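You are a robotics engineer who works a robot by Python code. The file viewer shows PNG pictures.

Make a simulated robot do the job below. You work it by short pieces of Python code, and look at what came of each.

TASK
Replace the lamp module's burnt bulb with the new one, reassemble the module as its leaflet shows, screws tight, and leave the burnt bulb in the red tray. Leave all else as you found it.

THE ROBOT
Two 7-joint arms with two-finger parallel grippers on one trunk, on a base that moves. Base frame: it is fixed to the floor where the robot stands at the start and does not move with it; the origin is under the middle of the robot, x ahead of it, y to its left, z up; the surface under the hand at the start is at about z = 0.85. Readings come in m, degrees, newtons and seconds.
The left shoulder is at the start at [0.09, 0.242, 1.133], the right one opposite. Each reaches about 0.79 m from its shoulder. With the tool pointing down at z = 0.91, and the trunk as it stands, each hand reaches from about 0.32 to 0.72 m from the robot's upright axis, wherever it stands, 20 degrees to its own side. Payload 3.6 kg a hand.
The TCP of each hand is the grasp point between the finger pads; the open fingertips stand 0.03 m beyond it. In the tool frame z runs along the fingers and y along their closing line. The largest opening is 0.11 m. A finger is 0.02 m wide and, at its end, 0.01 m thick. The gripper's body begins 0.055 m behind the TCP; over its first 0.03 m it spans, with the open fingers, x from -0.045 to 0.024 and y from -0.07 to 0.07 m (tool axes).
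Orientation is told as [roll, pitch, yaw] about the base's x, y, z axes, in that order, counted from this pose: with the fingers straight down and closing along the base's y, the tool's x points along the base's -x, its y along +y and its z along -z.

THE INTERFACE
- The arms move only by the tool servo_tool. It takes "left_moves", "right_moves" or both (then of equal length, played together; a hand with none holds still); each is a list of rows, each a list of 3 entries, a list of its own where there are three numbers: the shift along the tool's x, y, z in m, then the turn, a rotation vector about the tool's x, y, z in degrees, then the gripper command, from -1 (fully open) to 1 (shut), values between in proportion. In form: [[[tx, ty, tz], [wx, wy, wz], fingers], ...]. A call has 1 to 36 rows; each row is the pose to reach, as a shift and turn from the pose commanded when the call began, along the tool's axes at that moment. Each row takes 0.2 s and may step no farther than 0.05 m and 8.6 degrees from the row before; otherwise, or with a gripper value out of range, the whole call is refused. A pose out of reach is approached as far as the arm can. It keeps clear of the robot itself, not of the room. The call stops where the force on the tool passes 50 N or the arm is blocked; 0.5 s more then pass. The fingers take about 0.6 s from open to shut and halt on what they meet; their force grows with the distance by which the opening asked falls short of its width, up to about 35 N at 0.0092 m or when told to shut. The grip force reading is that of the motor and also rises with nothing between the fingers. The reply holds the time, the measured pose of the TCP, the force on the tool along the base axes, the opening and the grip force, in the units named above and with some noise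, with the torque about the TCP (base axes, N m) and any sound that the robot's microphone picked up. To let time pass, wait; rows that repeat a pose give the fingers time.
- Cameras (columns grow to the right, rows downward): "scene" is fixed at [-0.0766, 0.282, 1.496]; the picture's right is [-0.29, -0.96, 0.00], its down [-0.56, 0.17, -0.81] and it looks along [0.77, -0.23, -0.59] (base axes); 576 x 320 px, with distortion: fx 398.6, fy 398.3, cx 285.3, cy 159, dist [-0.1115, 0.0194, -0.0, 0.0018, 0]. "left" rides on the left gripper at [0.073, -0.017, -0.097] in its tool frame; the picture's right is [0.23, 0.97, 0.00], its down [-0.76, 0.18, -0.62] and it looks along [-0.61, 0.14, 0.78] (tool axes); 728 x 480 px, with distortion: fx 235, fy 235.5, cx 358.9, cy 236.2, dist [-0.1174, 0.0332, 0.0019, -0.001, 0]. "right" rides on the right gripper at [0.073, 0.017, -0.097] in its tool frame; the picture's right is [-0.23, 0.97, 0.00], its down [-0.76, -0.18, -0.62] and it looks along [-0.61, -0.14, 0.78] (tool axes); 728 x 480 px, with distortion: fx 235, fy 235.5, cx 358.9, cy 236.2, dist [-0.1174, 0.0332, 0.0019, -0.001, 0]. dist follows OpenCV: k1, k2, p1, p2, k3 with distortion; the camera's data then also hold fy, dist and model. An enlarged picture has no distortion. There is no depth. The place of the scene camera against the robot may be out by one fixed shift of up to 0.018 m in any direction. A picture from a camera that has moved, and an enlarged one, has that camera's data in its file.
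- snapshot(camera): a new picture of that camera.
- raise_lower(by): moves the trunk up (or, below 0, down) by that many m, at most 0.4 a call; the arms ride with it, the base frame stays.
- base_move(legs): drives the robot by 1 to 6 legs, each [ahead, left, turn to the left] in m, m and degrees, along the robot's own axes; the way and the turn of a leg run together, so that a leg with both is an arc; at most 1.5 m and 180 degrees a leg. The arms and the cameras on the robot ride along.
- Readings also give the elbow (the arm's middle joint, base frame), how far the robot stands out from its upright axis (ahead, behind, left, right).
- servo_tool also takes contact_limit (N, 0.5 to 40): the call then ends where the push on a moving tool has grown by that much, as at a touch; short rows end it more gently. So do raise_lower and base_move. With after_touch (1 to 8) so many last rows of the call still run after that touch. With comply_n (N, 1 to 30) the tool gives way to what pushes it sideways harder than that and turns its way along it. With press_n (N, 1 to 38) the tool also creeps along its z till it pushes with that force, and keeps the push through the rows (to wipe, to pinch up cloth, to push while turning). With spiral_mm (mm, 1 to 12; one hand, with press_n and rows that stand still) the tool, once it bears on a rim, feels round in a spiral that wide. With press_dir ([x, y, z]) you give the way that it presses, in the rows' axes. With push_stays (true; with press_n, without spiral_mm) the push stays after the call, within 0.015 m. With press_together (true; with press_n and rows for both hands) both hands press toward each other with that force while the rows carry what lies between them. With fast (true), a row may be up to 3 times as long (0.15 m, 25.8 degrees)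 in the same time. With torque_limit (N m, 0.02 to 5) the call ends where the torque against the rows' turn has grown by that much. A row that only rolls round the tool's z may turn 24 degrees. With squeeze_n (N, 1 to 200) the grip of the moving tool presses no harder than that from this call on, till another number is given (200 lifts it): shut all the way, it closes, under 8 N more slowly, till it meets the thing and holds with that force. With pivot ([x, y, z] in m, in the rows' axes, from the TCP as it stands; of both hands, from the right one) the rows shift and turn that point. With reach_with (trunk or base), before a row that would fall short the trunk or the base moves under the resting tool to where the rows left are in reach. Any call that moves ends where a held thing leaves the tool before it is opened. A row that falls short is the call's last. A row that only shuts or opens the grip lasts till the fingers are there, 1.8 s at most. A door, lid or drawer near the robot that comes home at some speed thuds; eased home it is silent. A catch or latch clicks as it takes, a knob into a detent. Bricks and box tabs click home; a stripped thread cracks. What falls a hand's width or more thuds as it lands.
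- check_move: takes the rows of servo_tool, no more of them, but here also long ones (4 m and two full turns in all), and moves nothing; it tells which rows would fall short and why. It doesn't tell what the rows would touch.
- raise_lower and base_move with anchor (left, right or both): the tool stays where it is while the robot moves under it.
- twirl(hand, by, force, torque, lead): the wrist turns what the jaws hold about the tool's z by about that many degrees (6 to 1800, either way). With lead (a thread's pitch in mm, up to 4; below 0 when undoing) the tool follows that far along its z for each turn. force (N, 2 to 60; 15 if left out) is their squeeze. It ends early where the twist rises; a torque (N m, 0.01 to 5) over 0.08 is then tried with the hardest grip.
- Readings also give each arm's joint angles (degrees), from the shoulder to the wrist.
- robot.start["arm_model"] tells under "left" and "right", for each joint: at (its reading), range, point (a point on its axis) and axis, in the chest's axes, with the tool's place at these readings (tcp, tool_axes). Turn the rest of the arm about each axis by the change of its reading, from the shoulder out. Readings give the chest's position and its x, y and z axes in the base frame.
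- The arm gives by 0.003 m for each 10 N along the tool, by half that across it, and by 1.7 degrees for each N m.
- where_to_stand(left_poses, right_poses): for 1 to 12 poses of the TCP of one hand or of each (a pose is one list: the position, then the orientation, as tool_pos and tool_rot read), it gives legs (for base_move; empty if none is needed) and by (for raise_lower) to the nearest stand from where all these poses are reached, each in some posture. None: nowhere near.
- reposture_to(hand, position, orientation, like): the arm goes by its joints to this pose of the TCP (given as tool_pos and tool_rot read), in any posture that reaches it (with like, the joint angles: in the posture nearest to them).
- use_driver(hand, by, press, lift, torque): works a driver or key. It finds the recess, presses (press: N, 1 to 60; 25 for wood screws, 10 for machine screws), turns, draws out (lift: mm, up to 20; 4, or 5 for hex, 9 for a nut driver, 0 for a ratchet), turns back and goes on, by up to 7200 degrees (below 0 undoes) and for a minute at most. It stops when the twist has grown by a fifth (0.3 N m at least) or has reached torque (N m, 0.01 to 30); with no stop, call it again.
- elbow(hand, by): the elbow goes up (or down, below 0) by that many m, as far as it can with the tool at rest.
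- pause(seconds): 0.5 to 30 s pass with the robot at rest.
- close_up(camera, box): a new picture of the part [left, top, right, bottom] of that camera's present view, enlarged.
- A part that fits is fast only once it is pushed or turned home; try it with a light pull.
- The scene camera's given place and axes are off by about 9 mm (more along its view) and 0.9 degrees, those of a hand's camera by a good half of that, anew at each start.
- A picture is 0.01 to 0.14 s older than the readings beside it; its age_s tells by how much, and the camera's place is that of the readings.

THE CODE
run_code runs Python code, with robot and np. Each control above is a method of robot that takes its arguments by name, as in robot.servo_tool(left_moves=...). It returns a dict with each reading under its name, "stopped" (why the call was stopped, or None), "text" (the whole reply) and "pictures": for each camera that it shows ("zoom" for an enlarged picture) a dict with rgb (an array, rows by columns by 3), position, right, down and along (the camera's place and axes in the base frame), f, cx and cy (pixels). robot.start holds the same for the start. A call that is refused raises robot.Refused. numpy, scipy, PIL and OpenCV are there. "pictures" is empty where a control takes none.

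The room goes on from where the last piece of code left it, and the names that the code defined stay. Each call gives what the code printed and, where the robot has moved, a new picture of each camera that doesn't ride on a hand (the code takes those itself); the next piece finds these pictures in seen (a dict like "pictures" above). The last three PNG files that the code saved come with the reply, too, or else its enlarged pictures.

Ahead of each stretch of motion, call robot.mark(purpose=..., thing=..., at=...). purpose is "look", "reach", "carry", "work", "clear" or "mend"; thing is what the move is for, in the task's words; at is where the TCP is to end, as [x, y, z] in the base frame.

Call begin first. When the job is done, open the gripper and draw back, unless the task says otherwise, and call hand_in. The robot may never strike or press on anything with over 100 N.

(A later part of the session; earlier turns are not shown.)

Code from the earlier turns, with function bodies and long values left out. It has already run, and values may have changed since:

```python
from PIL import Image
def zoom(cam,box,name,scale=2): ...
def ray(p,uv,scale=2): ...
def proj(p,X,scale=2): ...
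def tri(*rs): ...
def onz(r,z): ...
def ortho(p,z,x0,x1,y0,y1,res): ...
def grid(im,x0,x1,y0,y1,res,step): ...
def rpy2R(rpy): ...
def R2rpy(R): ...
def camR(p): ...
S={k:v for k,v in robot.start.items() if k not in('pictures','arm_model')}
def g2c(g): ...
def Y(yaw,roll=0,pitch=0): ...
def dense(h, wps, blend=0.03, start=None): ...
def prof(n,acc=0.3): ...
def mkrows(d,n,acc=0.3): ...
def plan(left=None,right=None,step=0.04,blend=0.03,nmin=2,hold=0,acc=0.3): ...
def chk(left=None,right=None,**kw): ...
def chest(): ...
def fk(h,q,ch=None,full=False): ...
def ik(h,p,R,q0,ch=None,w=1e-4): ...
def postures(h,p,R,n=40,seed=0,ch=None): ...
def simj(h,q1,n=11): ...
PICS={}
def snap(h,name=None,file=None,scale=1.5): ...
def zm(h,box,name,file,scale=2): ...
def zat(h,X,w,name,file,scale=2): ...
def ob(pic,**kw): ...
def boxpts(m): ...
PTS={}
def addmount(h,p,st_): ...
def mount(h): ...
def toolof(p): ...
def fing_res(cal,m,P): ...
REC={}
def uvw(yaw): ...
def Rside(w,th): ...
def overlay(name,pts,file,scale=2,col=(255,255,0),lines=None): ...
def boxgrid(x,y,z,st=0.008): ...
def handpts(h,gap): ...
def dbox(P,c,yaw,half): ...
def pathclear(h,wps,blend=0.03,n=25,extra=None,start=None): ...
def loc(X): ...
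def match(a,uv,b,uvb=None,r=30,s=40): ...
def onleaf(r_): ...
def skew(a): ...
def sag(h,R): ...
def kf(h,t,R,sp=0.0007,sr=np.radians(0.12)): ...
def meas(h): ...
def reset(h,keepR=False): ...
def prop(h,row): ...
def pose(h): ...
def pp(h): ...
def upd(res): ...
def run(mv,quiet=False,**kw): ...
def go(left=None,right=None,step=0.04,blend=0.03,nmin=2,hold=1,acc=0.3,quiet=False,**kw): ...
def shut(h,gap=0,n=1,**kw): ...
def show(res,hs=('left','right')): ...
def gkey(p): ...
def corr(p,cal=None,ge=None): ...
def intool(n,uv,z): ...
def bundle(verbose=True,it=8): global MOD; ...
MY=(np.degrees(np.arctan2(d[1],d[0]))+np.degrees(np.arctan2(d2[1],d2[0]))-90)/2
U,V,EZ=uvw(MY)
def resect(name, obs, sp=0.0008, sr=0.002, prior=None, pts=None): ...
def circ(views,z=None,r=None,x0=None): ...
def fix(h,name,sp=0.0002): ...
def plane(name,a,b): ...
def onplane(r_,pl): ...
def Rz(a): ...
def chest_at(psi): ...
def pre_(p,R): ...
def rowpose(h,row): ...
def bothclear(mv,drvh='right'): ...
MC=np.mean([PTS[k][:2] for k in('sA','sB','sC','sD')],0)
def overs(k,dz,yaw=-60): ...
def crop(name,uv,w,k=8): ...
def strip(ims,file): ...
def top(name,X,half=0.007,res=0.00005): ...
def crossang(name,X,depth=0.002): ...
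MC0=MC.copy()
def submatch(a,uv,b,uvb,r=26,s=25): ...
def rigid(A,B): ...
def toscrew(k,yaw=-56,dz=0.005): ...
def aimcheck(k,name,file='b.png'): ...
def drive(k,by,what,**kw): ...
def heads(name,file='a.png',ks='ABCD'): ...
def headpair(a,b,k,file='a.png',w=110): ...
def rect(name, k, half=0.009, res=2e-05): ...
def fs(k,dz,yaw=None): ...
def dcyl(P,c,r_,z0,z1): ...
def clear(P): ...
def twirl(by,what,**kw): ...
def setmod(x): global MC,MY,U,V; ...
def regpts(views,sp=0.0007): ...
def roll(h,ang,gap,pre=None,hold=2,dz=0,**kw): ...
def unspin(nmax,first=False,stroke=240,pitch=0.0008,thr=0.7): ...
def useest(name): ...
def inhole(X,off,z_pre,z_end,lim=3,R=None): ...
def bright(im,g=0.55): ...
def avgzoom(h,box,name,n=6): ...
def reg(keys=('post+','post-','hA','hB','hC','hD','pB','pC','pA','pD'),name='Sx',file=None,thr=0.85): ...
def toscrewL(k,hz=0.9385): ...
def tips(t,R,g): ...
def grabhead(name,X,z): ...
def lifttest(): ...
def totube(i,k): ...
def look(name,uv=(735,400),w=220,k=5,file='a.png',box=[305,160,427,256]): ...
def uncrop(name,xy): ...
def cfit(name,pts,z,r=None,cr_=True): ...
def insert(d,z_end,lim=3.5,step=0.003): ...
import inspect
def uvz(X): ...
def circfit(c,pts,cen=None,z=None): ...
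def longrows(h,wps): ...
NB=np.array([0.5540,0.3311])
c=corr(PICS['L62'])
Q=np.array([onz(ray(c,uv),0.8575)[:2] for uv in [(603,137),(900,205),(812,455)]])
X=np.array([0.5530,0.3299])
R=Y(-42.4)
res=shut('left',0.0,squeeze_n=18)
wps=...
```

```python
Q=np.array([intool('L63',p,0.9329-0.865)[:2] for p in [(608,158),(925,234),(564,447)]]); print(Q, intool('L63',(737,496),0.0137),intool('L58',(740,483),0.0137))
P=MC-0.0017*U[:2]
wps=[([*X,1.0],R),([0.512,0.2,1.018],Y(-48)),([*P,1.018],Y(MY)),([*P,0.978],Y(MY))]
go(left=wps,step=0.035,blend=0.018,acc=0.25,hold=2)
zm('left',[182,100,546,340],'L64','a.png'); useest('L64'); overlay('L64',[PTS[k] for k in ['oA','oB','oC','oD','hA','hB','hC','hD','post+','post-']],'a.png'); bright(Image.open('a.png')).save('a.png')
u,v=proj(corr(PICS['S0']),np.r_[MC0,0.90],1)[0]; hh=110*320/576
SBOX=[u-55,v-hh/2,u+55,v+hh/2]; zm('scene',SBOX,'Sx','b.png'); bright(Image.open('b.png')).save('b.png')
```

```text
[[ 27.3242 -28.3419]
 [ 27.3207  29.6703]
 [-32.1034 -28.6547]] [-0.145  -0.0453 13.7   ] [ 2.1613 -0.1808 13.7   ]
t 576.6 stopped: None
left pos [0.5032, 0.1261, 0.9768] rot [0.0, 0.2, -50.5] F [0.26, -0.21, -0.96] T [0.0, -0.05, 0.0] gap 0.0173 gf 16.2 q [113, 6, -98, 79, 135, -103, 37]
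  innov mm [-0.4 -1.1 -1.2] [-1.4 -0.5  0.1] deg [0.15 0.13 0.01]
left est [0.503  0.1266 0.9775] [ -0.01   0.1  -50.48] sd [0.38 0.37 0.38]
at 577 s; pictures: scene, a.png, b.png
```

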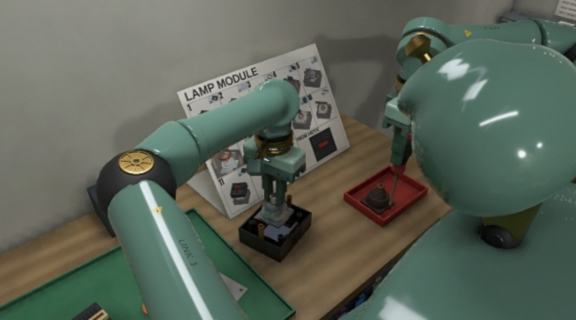

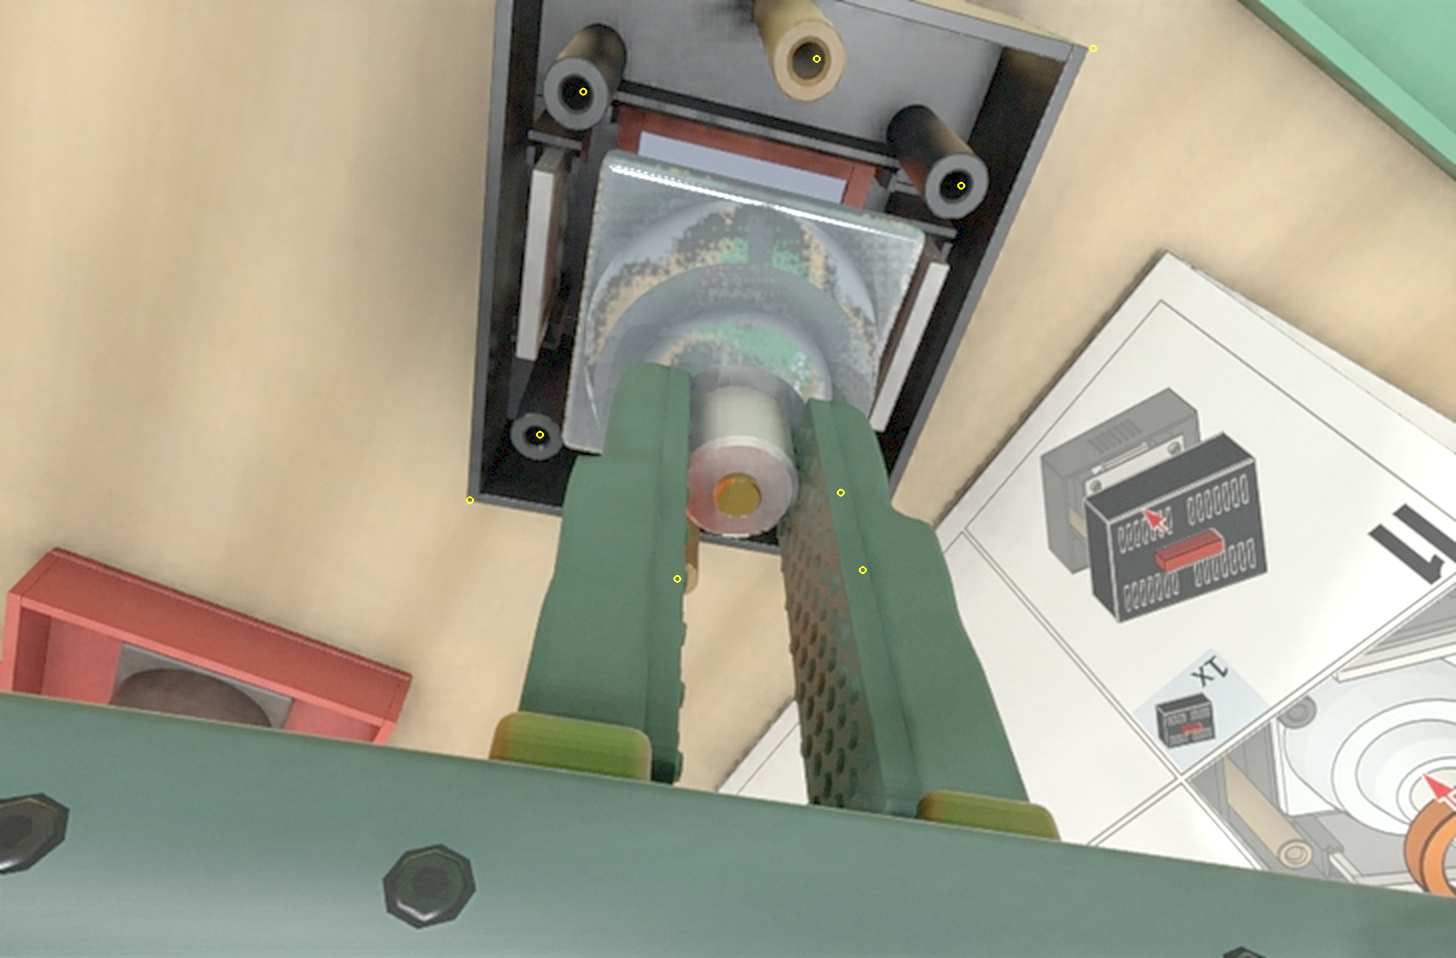

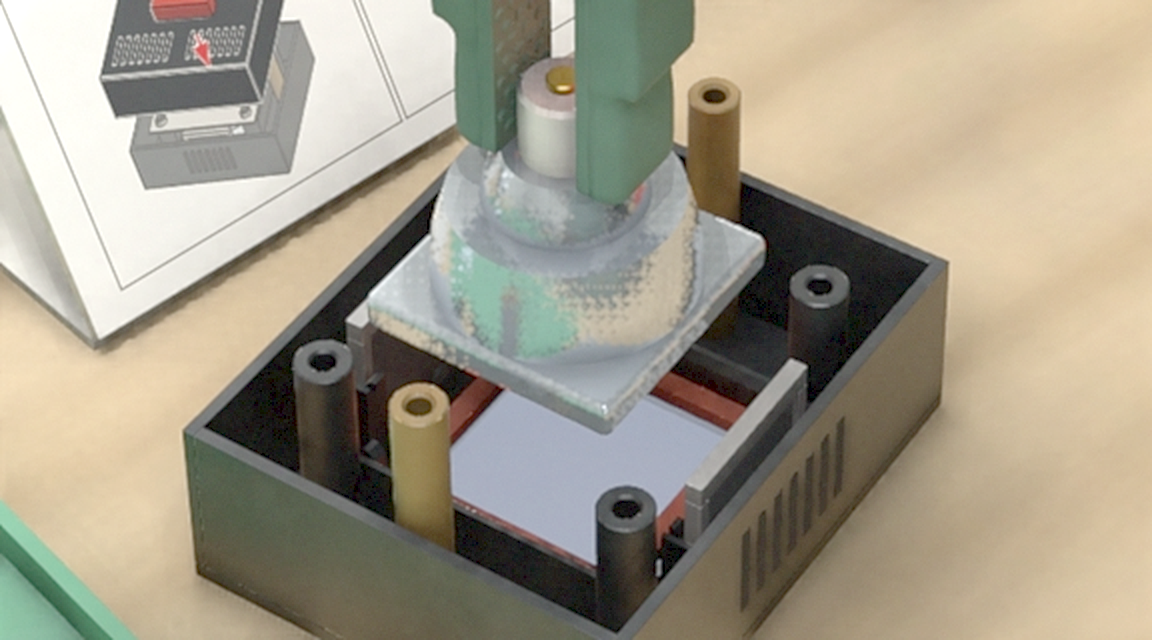

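```python
c58=resect('L58',{'oC':(547,130),'oD':(1037,246),'oB':(504,540),'hD':(1220,72),'hB':(423,607),'post-':(863,94)},sp=0.002)
c64=resect('L64',{'oC':(577,92),'oD':(955,186),'oB':(536,437),'hD':(1090,47),'hB':(468,502),'post-':(809,60)},prior=pose('left'),sp=0.0015)
Qo=np.array([intool('L58',p,0.0679)[:2] for p in [(606,141),(929,218),(566,440)]])
Qn=np.array([intool('L64',p,0.0679)[:2] for p in [(606,151),(927,229),(562,446)]]); print(Qo,Qn,(Qn-Qo).mean(0))
old=c58['tt']+c58['tR']@np.r_[0.5*(Qo[1]+Qo[2])/1000,0.0679]; new=c64['tt']+c64['tR']@np.r_[0.5*(Qn[1]+Qn[2])/1000,0.0679]
print('old',uvz(old),'new',uvz(new))
cs=corr(PICS['Sx']); 
for z in (0.909,0.9095,0.910): print([uvz(onz(ray(cs,p),z)) for p in [(368,298),(607,413),(766,241)]])
```

```text
L58 err mm [ 1.6 -0.9 -0.6] deg [ 0.   -0.   -0.18] res 1.2 tcp [0.5051 0.1245 0.9338] [  0.03  -0.23 -50.36]
L64 err mm [ 1.5  1.1 -0.6] deg [ 0.03 -0.01 -0.17] res 1.1 tcp [0.5035 0.1274 0.977 ] [ -0.02   0.09 -50.6 ]
[[ 29.9277 -29.0887]
 [ 30.1352  29.3006]
 [-30.278  -28.4513]] [[ 28.3587 -28.848 ]
 [ 28.2372  29.6858]
 [-31.9506 -29.1027]] [-1.7132 -0.0085]
old [ 1.6812 -0.0745  0.8659] new [-0.1265  0.2933  0.9091]
[array([-26.3244,  31.3064,   0.909 ]), array([-26.3712, -25.8566,   0.909 ]), array([ 30.939 , -26.1087,   0.909 ])]
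[array([-26.7271,  30.9839,   0.9095]), array([-26.7738, -26.1296,   0.9095]), array([ 30.4867, -26.3814,   0.9095])]
[array([-27.1297,  30.6614,   0.91  ]), array([-27.1764, -26.4026,   0.91  ]), array([ 30.0345, -26.6542,   0.91  ])]
at 577 s; pictures: none, as the robot has not moved
```

```python
fix('left','L64'); t,R=pose('left'); P=t[:2]+0.0013*U[:2]-0.0004*V[:2]; R=Y(MY)
go(left=[([*P,t[2]-0.004],R),([*P,0.946],R)],step=0.008,blend=0.002,hold=0,acc=0.15,quiet=True,contact_limit=3)
if not S['stopped']: res=go(left=[([*P,0.9305],R)],step=0.0025,contact_limit=3,acc=0.1)
else: print(S['text'])
zm('left',[182,100,546,340],'L65','a.png'); useest('L65'); bright(Image.open('a.png')).save('a.png')
zm('scene',SBOX,'Sx','b.png'); bright(Image.open('b.png')).save('b.png')
```

```text
left est [0.5035 0.1273 0.977 ] [ -0.01   0.09 -50.52] sd [0.19 0.19 0.19]
t 580.4 stopped: stopped in row 8 (left hand): the force on the tool changed by as much as was asked; the commanded pose now lies on the row's line, as far along as the tool got
left pos [0.5042, 0.1263, 0.9329] rot [0.2, -0.4, -50.4] F [-0.2, -0.3, 0.0] T [-0.04, -0.02, 0.0] gap 0.0173 gf 17.1 q [108, 6, -100, 80, 128, -98, 36]
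  | stopped in row 8 (left hand): the force on the tool changed by as much as was asked; the commanded pose now lies on the row's line, as far along as the tool got
left est [0.5037 0.1263 0.9333] [  0.16  -0.39 -50.37] sd [0.49 0.49 0.49]
at 580 s; pictures: scene, a.png, b.png
```

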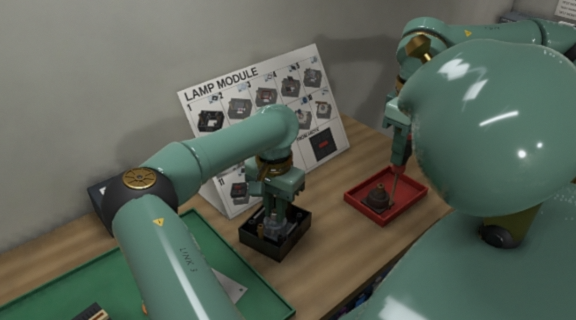

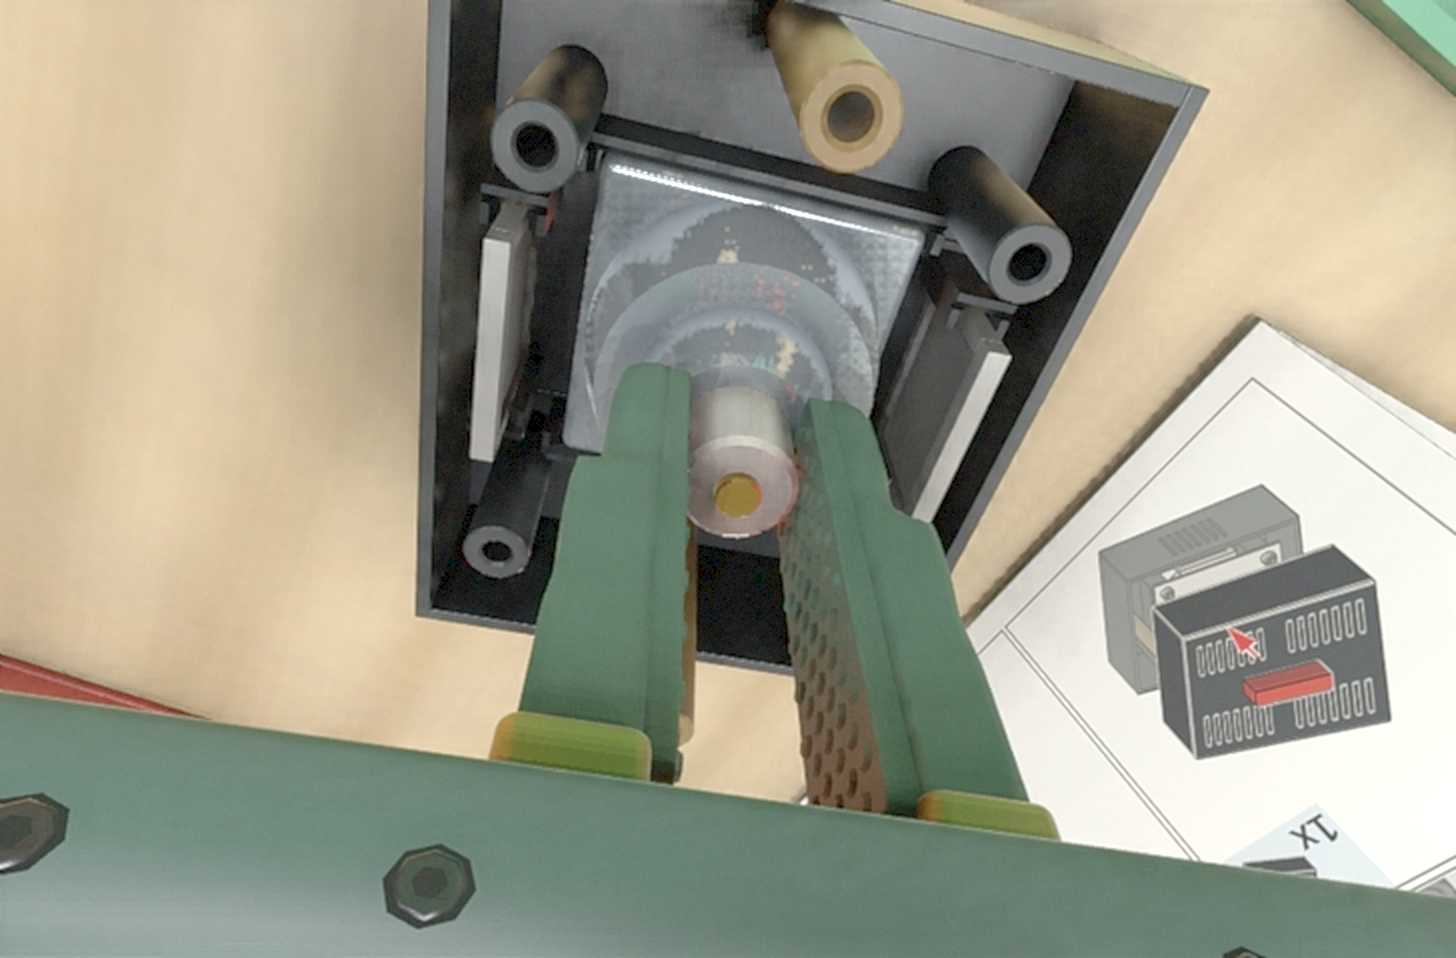

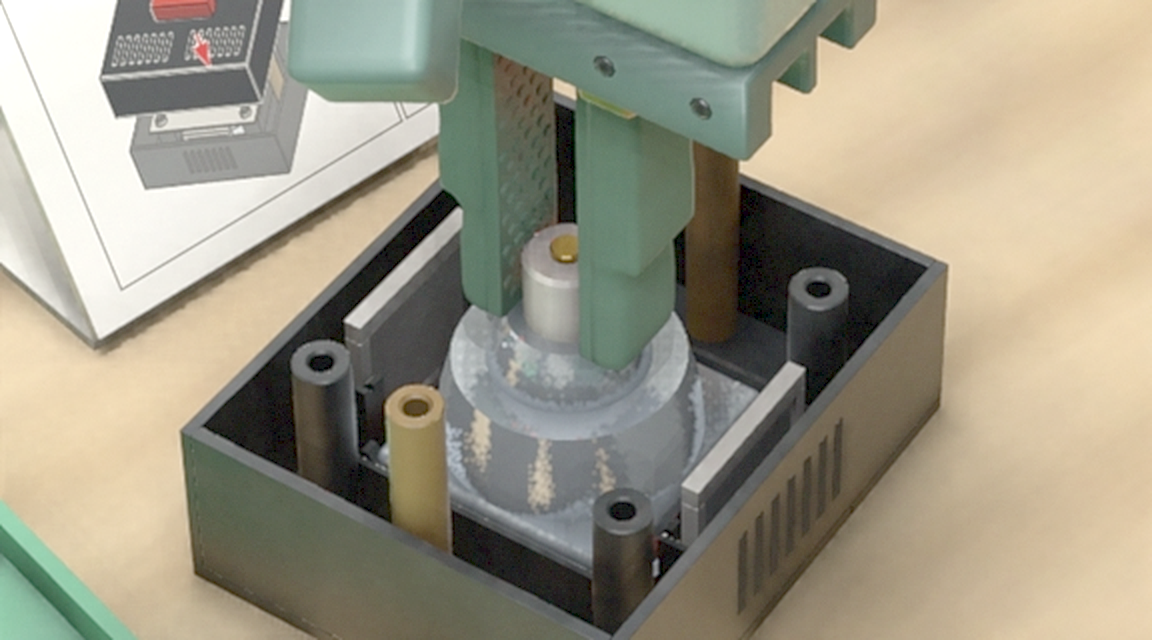

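```python
robot.mark(purpose='clear',thing='new bulb in the housing',at=pose('left')[0].tolist())
shut('left',0.032,quiet=True)
t,R=pose('left'); P,R1=REC['ring_out']; R1=Y(MY)
robot.mark(purpose='reach',thing='orange ring',at=[*P[:2],0.8845])
go(left=[([*t[:2],0.978],R),([*P[:2],0.968],R1,0.06),([*P[:2],0.898],R1,0.06)],step=0.04,blend=0.022,acc=0.25)
zm('left',[182,100,546,340],'L66','a.png'); useest('L66')
reg(keys=('post+','post-','hA','hB','hC','hD'),file='b.png'); bright(Image.open('b.png')).save('b.png')
```

```text
t 584.1 stopped: None
left pos [0.3898, 0.385, 0.8968] rot [-0.1, 0.3, -50.5] F [-0.6, 0.4, -0.3] T [0.0, 0.01, -0.01] gap 0.0599 gf 0.1 q [103, 54, -100, 110, 118, -98, 19]
  innov mm [-0.   0.2 -1.2] [-0.1 -1.9 -0.2] deg [0.17 0.27 0.01]
left est [0.3897 0.3843 0.8974] [ -0.11   0.15 -50.44] sd [0.41 0.4  0.42]
module shift mm [0.62 1.96] turn 6.01 ['post+', 'hB', 'hC', 'hD'] res 0.17
at 584 s; pictures: scene, a.png, b.png
```

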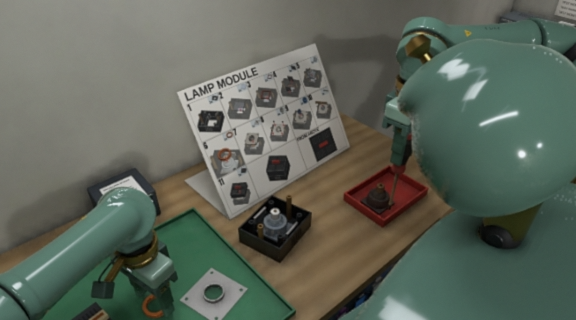

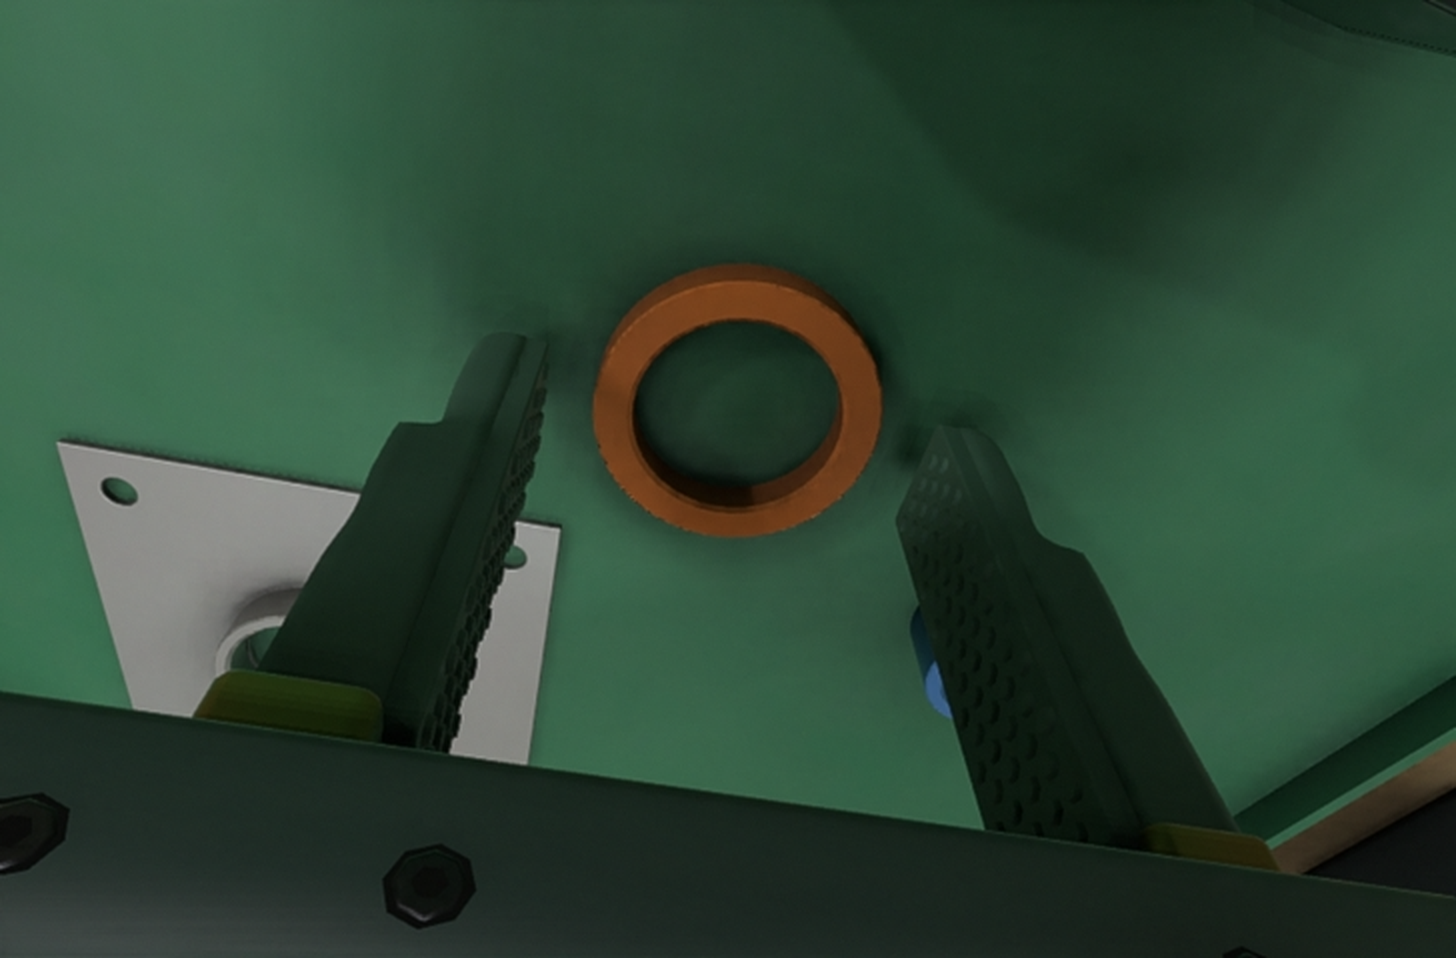

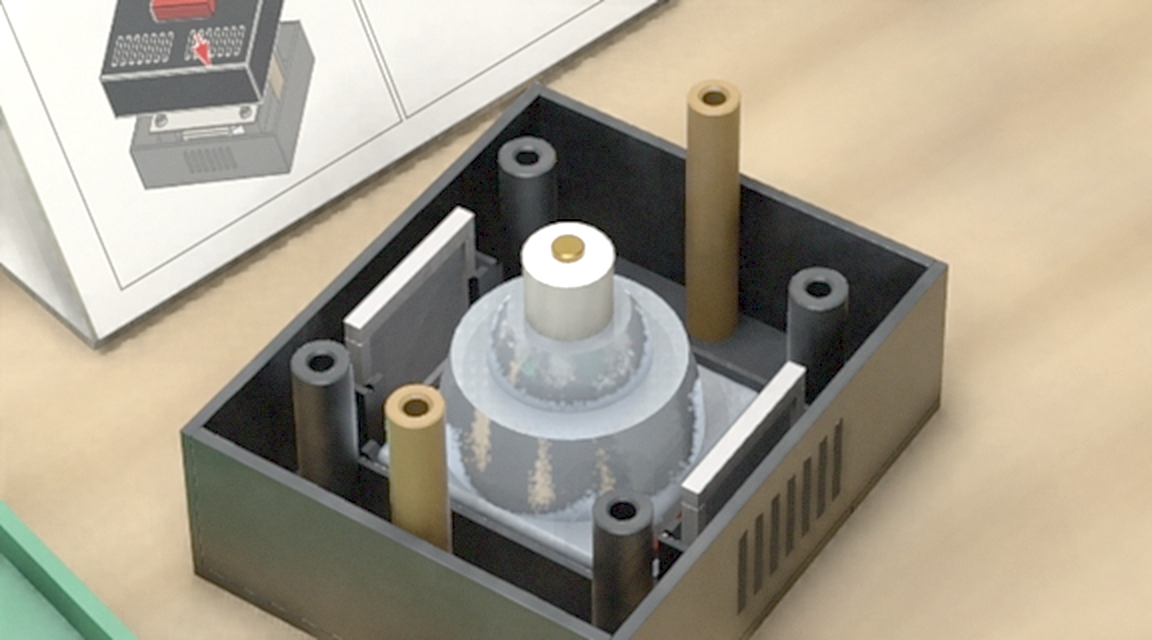

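```python
c=corr(PICS['L66']); x=circfit(c,[(593,410),(615,345),(675,295),(740,280),(810,297),(865,350),(882,408),(860,478),(800,524),(738,538),(670,522),(615,475)],z=0.860)
X=0.5*(x[:2]+REC['ring_out'][0][:2]); R=Y(MY)
go(left=[([*X,0.8845],R,0.056)],step=0.006,hold=0,quiet=True,nmin=3)
res=shut('left',0.03,squeeze_n=12)
zm('left',[182,100,546,340],'L67','b.png'); useest('L67')
if 0.045<res['left_finger_gap']<0.05:
    BT=onz(ray(corr(PICS['Sx']),(568,246)),0.9192)[:2]; print(BT)
    robot.mark(purpose='carry',thing='orange ring, onto the bulb',at=[*BT,0.921])
    go(left=[([*X,0.972],R),([*BT,0.985],R),([*BT,0.938],R)],step=0.04,blend=0.022,acc=0.25,hold=2)
    zm('left',[182,100,546,340],'L68','a.png'); useest('L68'); overlay('L68',[PTS[k] for k in ['oA','oB','oC','oD','hA','hB','hC','hD','post+','post-']],'a.png'); bright(Image.open('a.png')).save('a.png')
```

```text
c [0.3912 0.384 ] r 24.26 z 0.86 res 0.39
t 587.0 stopped: None
left pos [0.3898, 0.3851, 0.8842] rot [0.2, -0.2, -51.0] F [0.04, -0.29, 0.12] T [0.01, -0.04, -0.01] gap 0.0476 gf 10.3 q [101, 54, -100, 110, 116, -97, 18]
left est [0.3906 0.3847 0.8846] [  0.03   0.01 -50.92] sd [0.32 0.32 0.33]
[0.5043 0.1269]
t 590.5 stopped: None
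left pos [0.5056, 0.1282, 0.9393] rot [0.1, -0.1, -51.0] F [0.07, -0.22, -0.27] T [0.03, 0.0, -0.01] gap 0.0476 gf 10.0 q [108, 6, -99, 79, 128, -100, 36]
  innov mm [1.3 1.3 1.3] [-0.3  0.1  0.8] deg [-0.01 -0.14 -0.13]
left est [0.5047 0.1275 0.9389] [  0.07  -0.1  -50.96] sd [0.38 0.37 0.39]
at 591 s; pictures: scene, b.png, a.png
```

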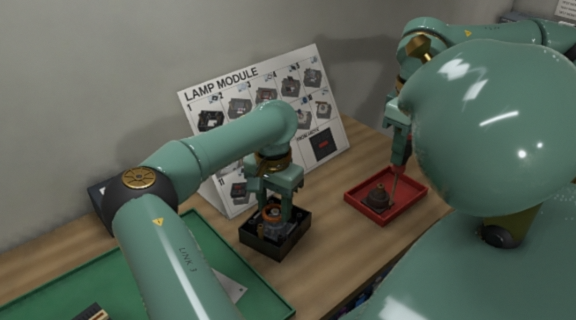

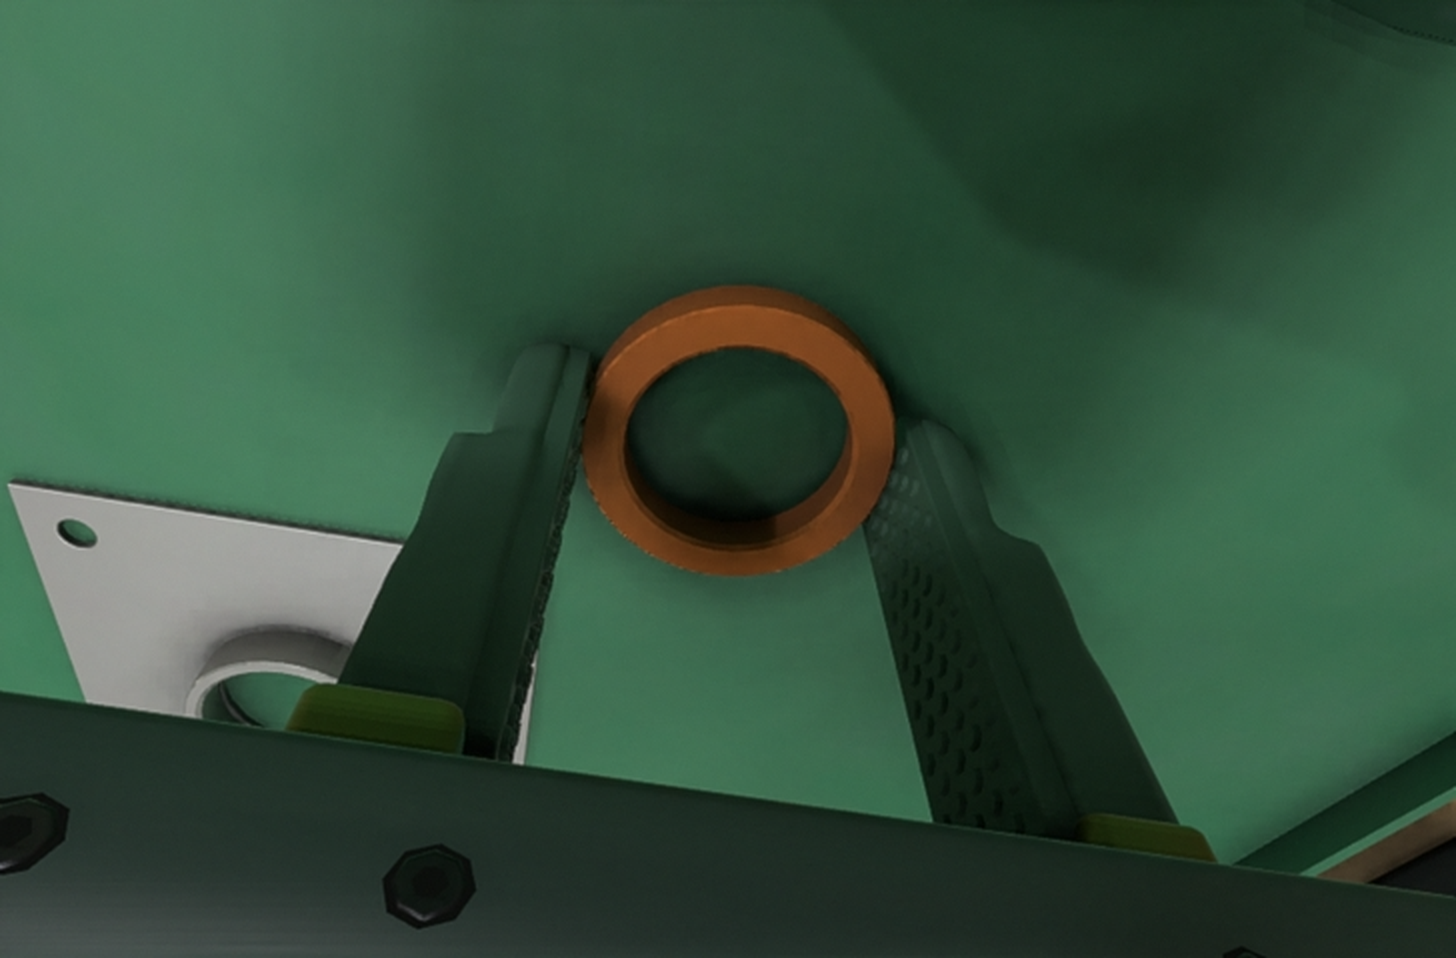

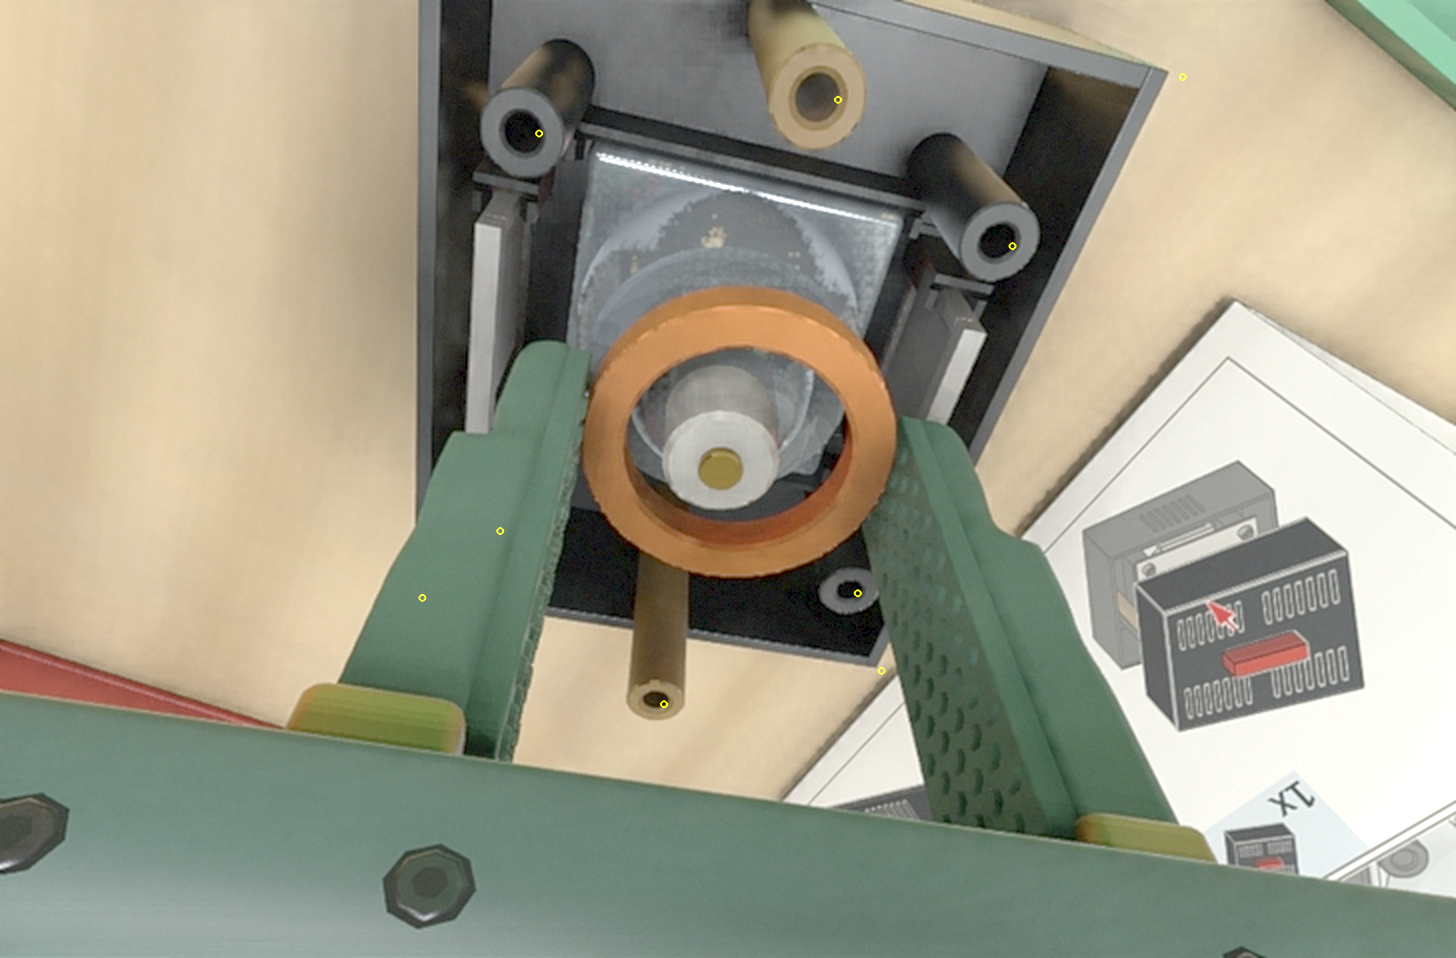

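```python
c=resect('L68',{'oC':(522,132),'oD':(998,241),'oA':(849,590),'hD':(1169,71),'hA':(873,665),'post-':(817,97),'post+':(656,699)},prior=pose('left'),sp=0.0015); fix('left','L68')
x=circfit(c,[(583,437),(610,368),(675,318),(745,305),(820,323),(878,380),(896,437),(870,515),(805,563),(738,577),(665,560),(605,505)],z=c['tt'][2]-0.0243)
tip=onz(ray(c,(720,469)),0.9192); print(tip,BT)
t,R=pose('left'); P=t[:2]+tip[:2]-x[:2]; print(P-t[:2])
res=go(left=[([*P,t[2]-0.004],R),([*P,0.919],R)],step=0.0035,blend=0.002,contact_limit=3,acc=0.1)
zm('left',[182,100,546,340],'L69','a.png'); useest('L69'); bright(Image.open('a.png')).save('a.png')
zm('scene',SBOX,'Sx','b.png'); bright(Image.open('b.png')).save('b.png')
```

```text
L68 err mm [1.6 1.3 0. ] deg [-0.04 -0.01 -0.11] res 1.2 tcp [0.5061 0.1289 0.9394] [  0.1   -0.2  -51.13]
left est [0.506  0.1287 0.9394] [  0.08  -0.14 -51.01] sd [0.19 0.19 0.19]
c [0.5066 0.1294] r 24.27 z 0.9151 res 0.67
[0.5044 0.1271 0.9192] [0.5043 0.1269]
[-0.0022 -0.0023]
t 592.3 stopped: stopped in row 6 (left hand): the force on the tool changed by as much as was asked; the commanded pose now lies on the row's line, as far along as the tool got
left pos [0.5019, 0.1276, 0.9268] rot [0.1, -0.2, -51.0] F [-0.4, 0.5, 0.0] T [-0.04, 0.02, -0.02] gap 0.0476 gf 10.3 q [107, 6, -99, 80, 127, -99, 36]
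  | stopped in row 6 (left hand): the force on the tool changed by as much as was asked; the commanded pose now lies on the row's line, as far along as the tool got
left est [0.5015 0.1269 0.9268] [  0.09  -0.16 -51.  ] sd [0.49 0.49 0.49]
at 592 s; pictures: scene, a.png, b.png
```

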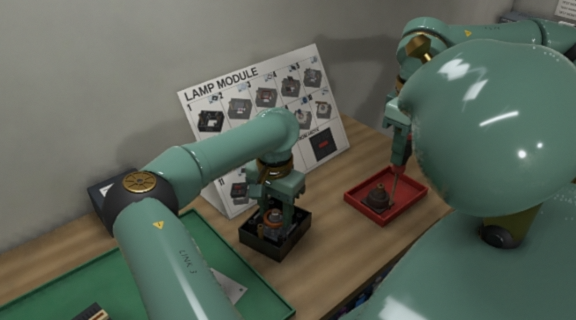

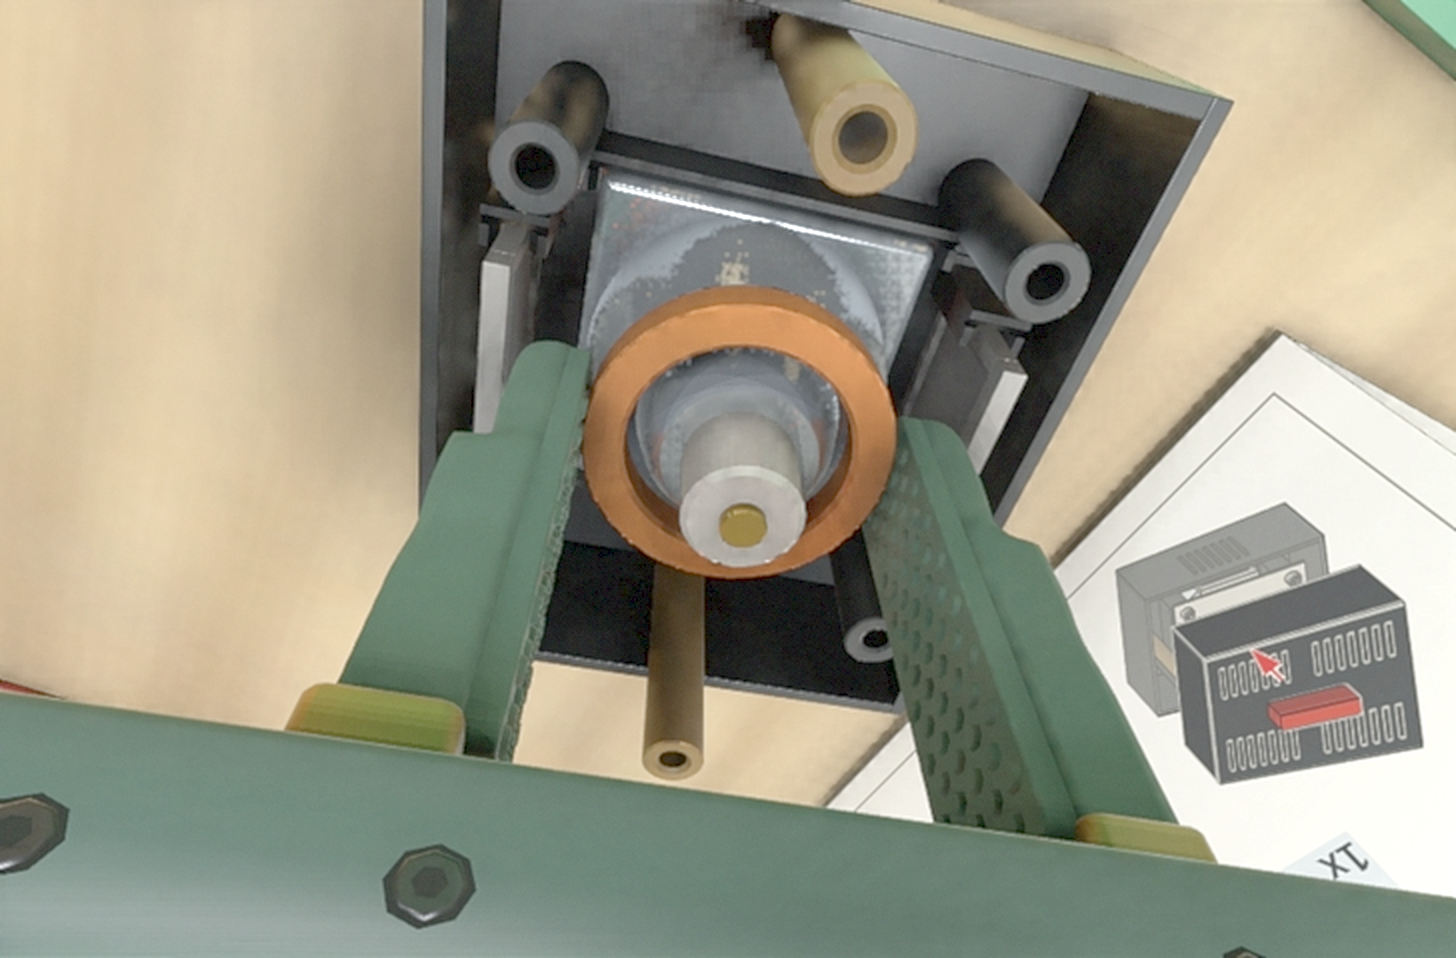

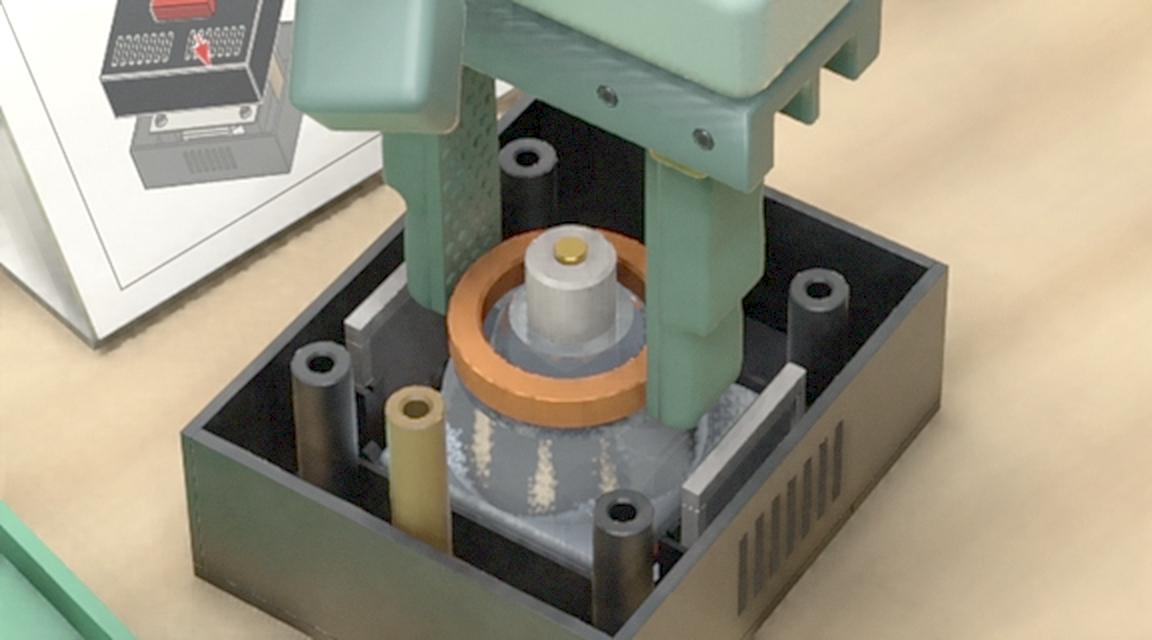

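```python
regpts({'L69':{'oC':(535,166),'oD':(1046,281),'oA':(873,638),'hD':(1234,102),'post-':(863,137),'post+':(673,758)},'Sx':{'oA':(528,158),'oB':(818,289),'oC':(623,511),'oD':(321,363),'post-':(415,409),'hB':(948,265),'hD':(182,434)}},sp=0.001)
c=corr(PICS['L69'])
x=circfit(c,[(583,437),(610,368),(675,318),(745,305),(820,323),(878,380),(896,437),(870,515),(805,563),(738,577),(665,560),(605,505)],z=c['tt'][2]-0.0238)
tip=onz(ray(c,(743,526)),0.9192); cs=corr(PICS['Sx']); print(tip,onz(ray(cs,(570,249)),0.9192),tri(ray(c,(743,526)),ray(cs,(570,249))),MC)
xs=circfit(cs,[(448,312),(468,360),(520,392),(575,400),(630,390),(520,236),(470,266),(625,233)],z=c['tt'][2]-0.0238)
c55=resect('L55',{'oC':(511,160),'oD':(1051,284),'oA':(870,654),'hD':(1251,97),'post-':(858,127)},sp=0.002)
x55=circfit(c55,[(582,437),(610,370),(675,320),(745,307),(820,325),(876,382),(894,437),(868,515),(805,562),(665,560),(605,505)],z=0.897); print(onz(ray(c55,(735,542)),0.9192))
```

```text
module shift [-0.06  1.96] turn 6.35 max res 1.4
left est [0.502  0.127  0.9268] [  0.08  -0.2  -50.98] sd [0.19 0.19 0.19]
c [0.5022 0.1276] r 24.17 z 0.903 res 0.66
[0.5033 0.1268 0.9192] [0.5033 0.1268 0.9192] (array([0.5032, 0.1268, 0.9193]), [np.float64(0.0), np.float64(0.0)]) [0.5036 0.1264]
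c [0.5025 0.1266] r 24.65 z 0.903 res 0.3
L55 err mm [ 0.3  1.6 -0.6] deg [-0.04 -0.02 -0.09] res 1.0 tcp [0.5052 0.1271 0.9202] [  0.04  -0.15 -50.44]
c [0.5049 0.1279] r 23.81 z 0.897 res 0.6
[0.5038 0.1273 0.9192]
at 592 s; pictures: none, as the robot has not moved
```

```python
t,R=pose('left'); P=t[:2]+[0.0018,0.0]
res=go(left=[([*P,t[2]-0.0005],R),([*P,0.919],R)],step=0.002,blend=0.001,contact_limit=3.5,acc=0.1)
zm('left',[182,100,546,340],'L70','a.png'); useest('L70'); bright(Image.open('a.png')).save('a.png')
zm('scene',SBOX,'Sx','b.png'); bright(Image.open('b.png')).save('b.png')
```

```text
t 594.3 stopped: stopped in row 7 (left hand): the force on the tool changed by as much as was asked; the commanded pose now lies on the row's line, as far along as the tool got
left pos [0.503, 0.1232, 0.9205] rot [0.1, -0.2, -51.0] F [-0.2, -0.5, 2.4] T [-0.01, 0.02, 0.0] gap 0.0476 gf 10.0 q [106, 6, -99, 79, 126, -98, 36]
  | stopped in row 7 (left hand): the force on the tool changed by as much as was asked; the commanded pose now lies on the row's line, as far along as the tool got
left est [0.5034 0.1235 0.9201] [  0.12  -0.28 -51.02] sd [0.49 0.49 0.49]
at 594 s; pictures: scene, a.png, b.png
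```

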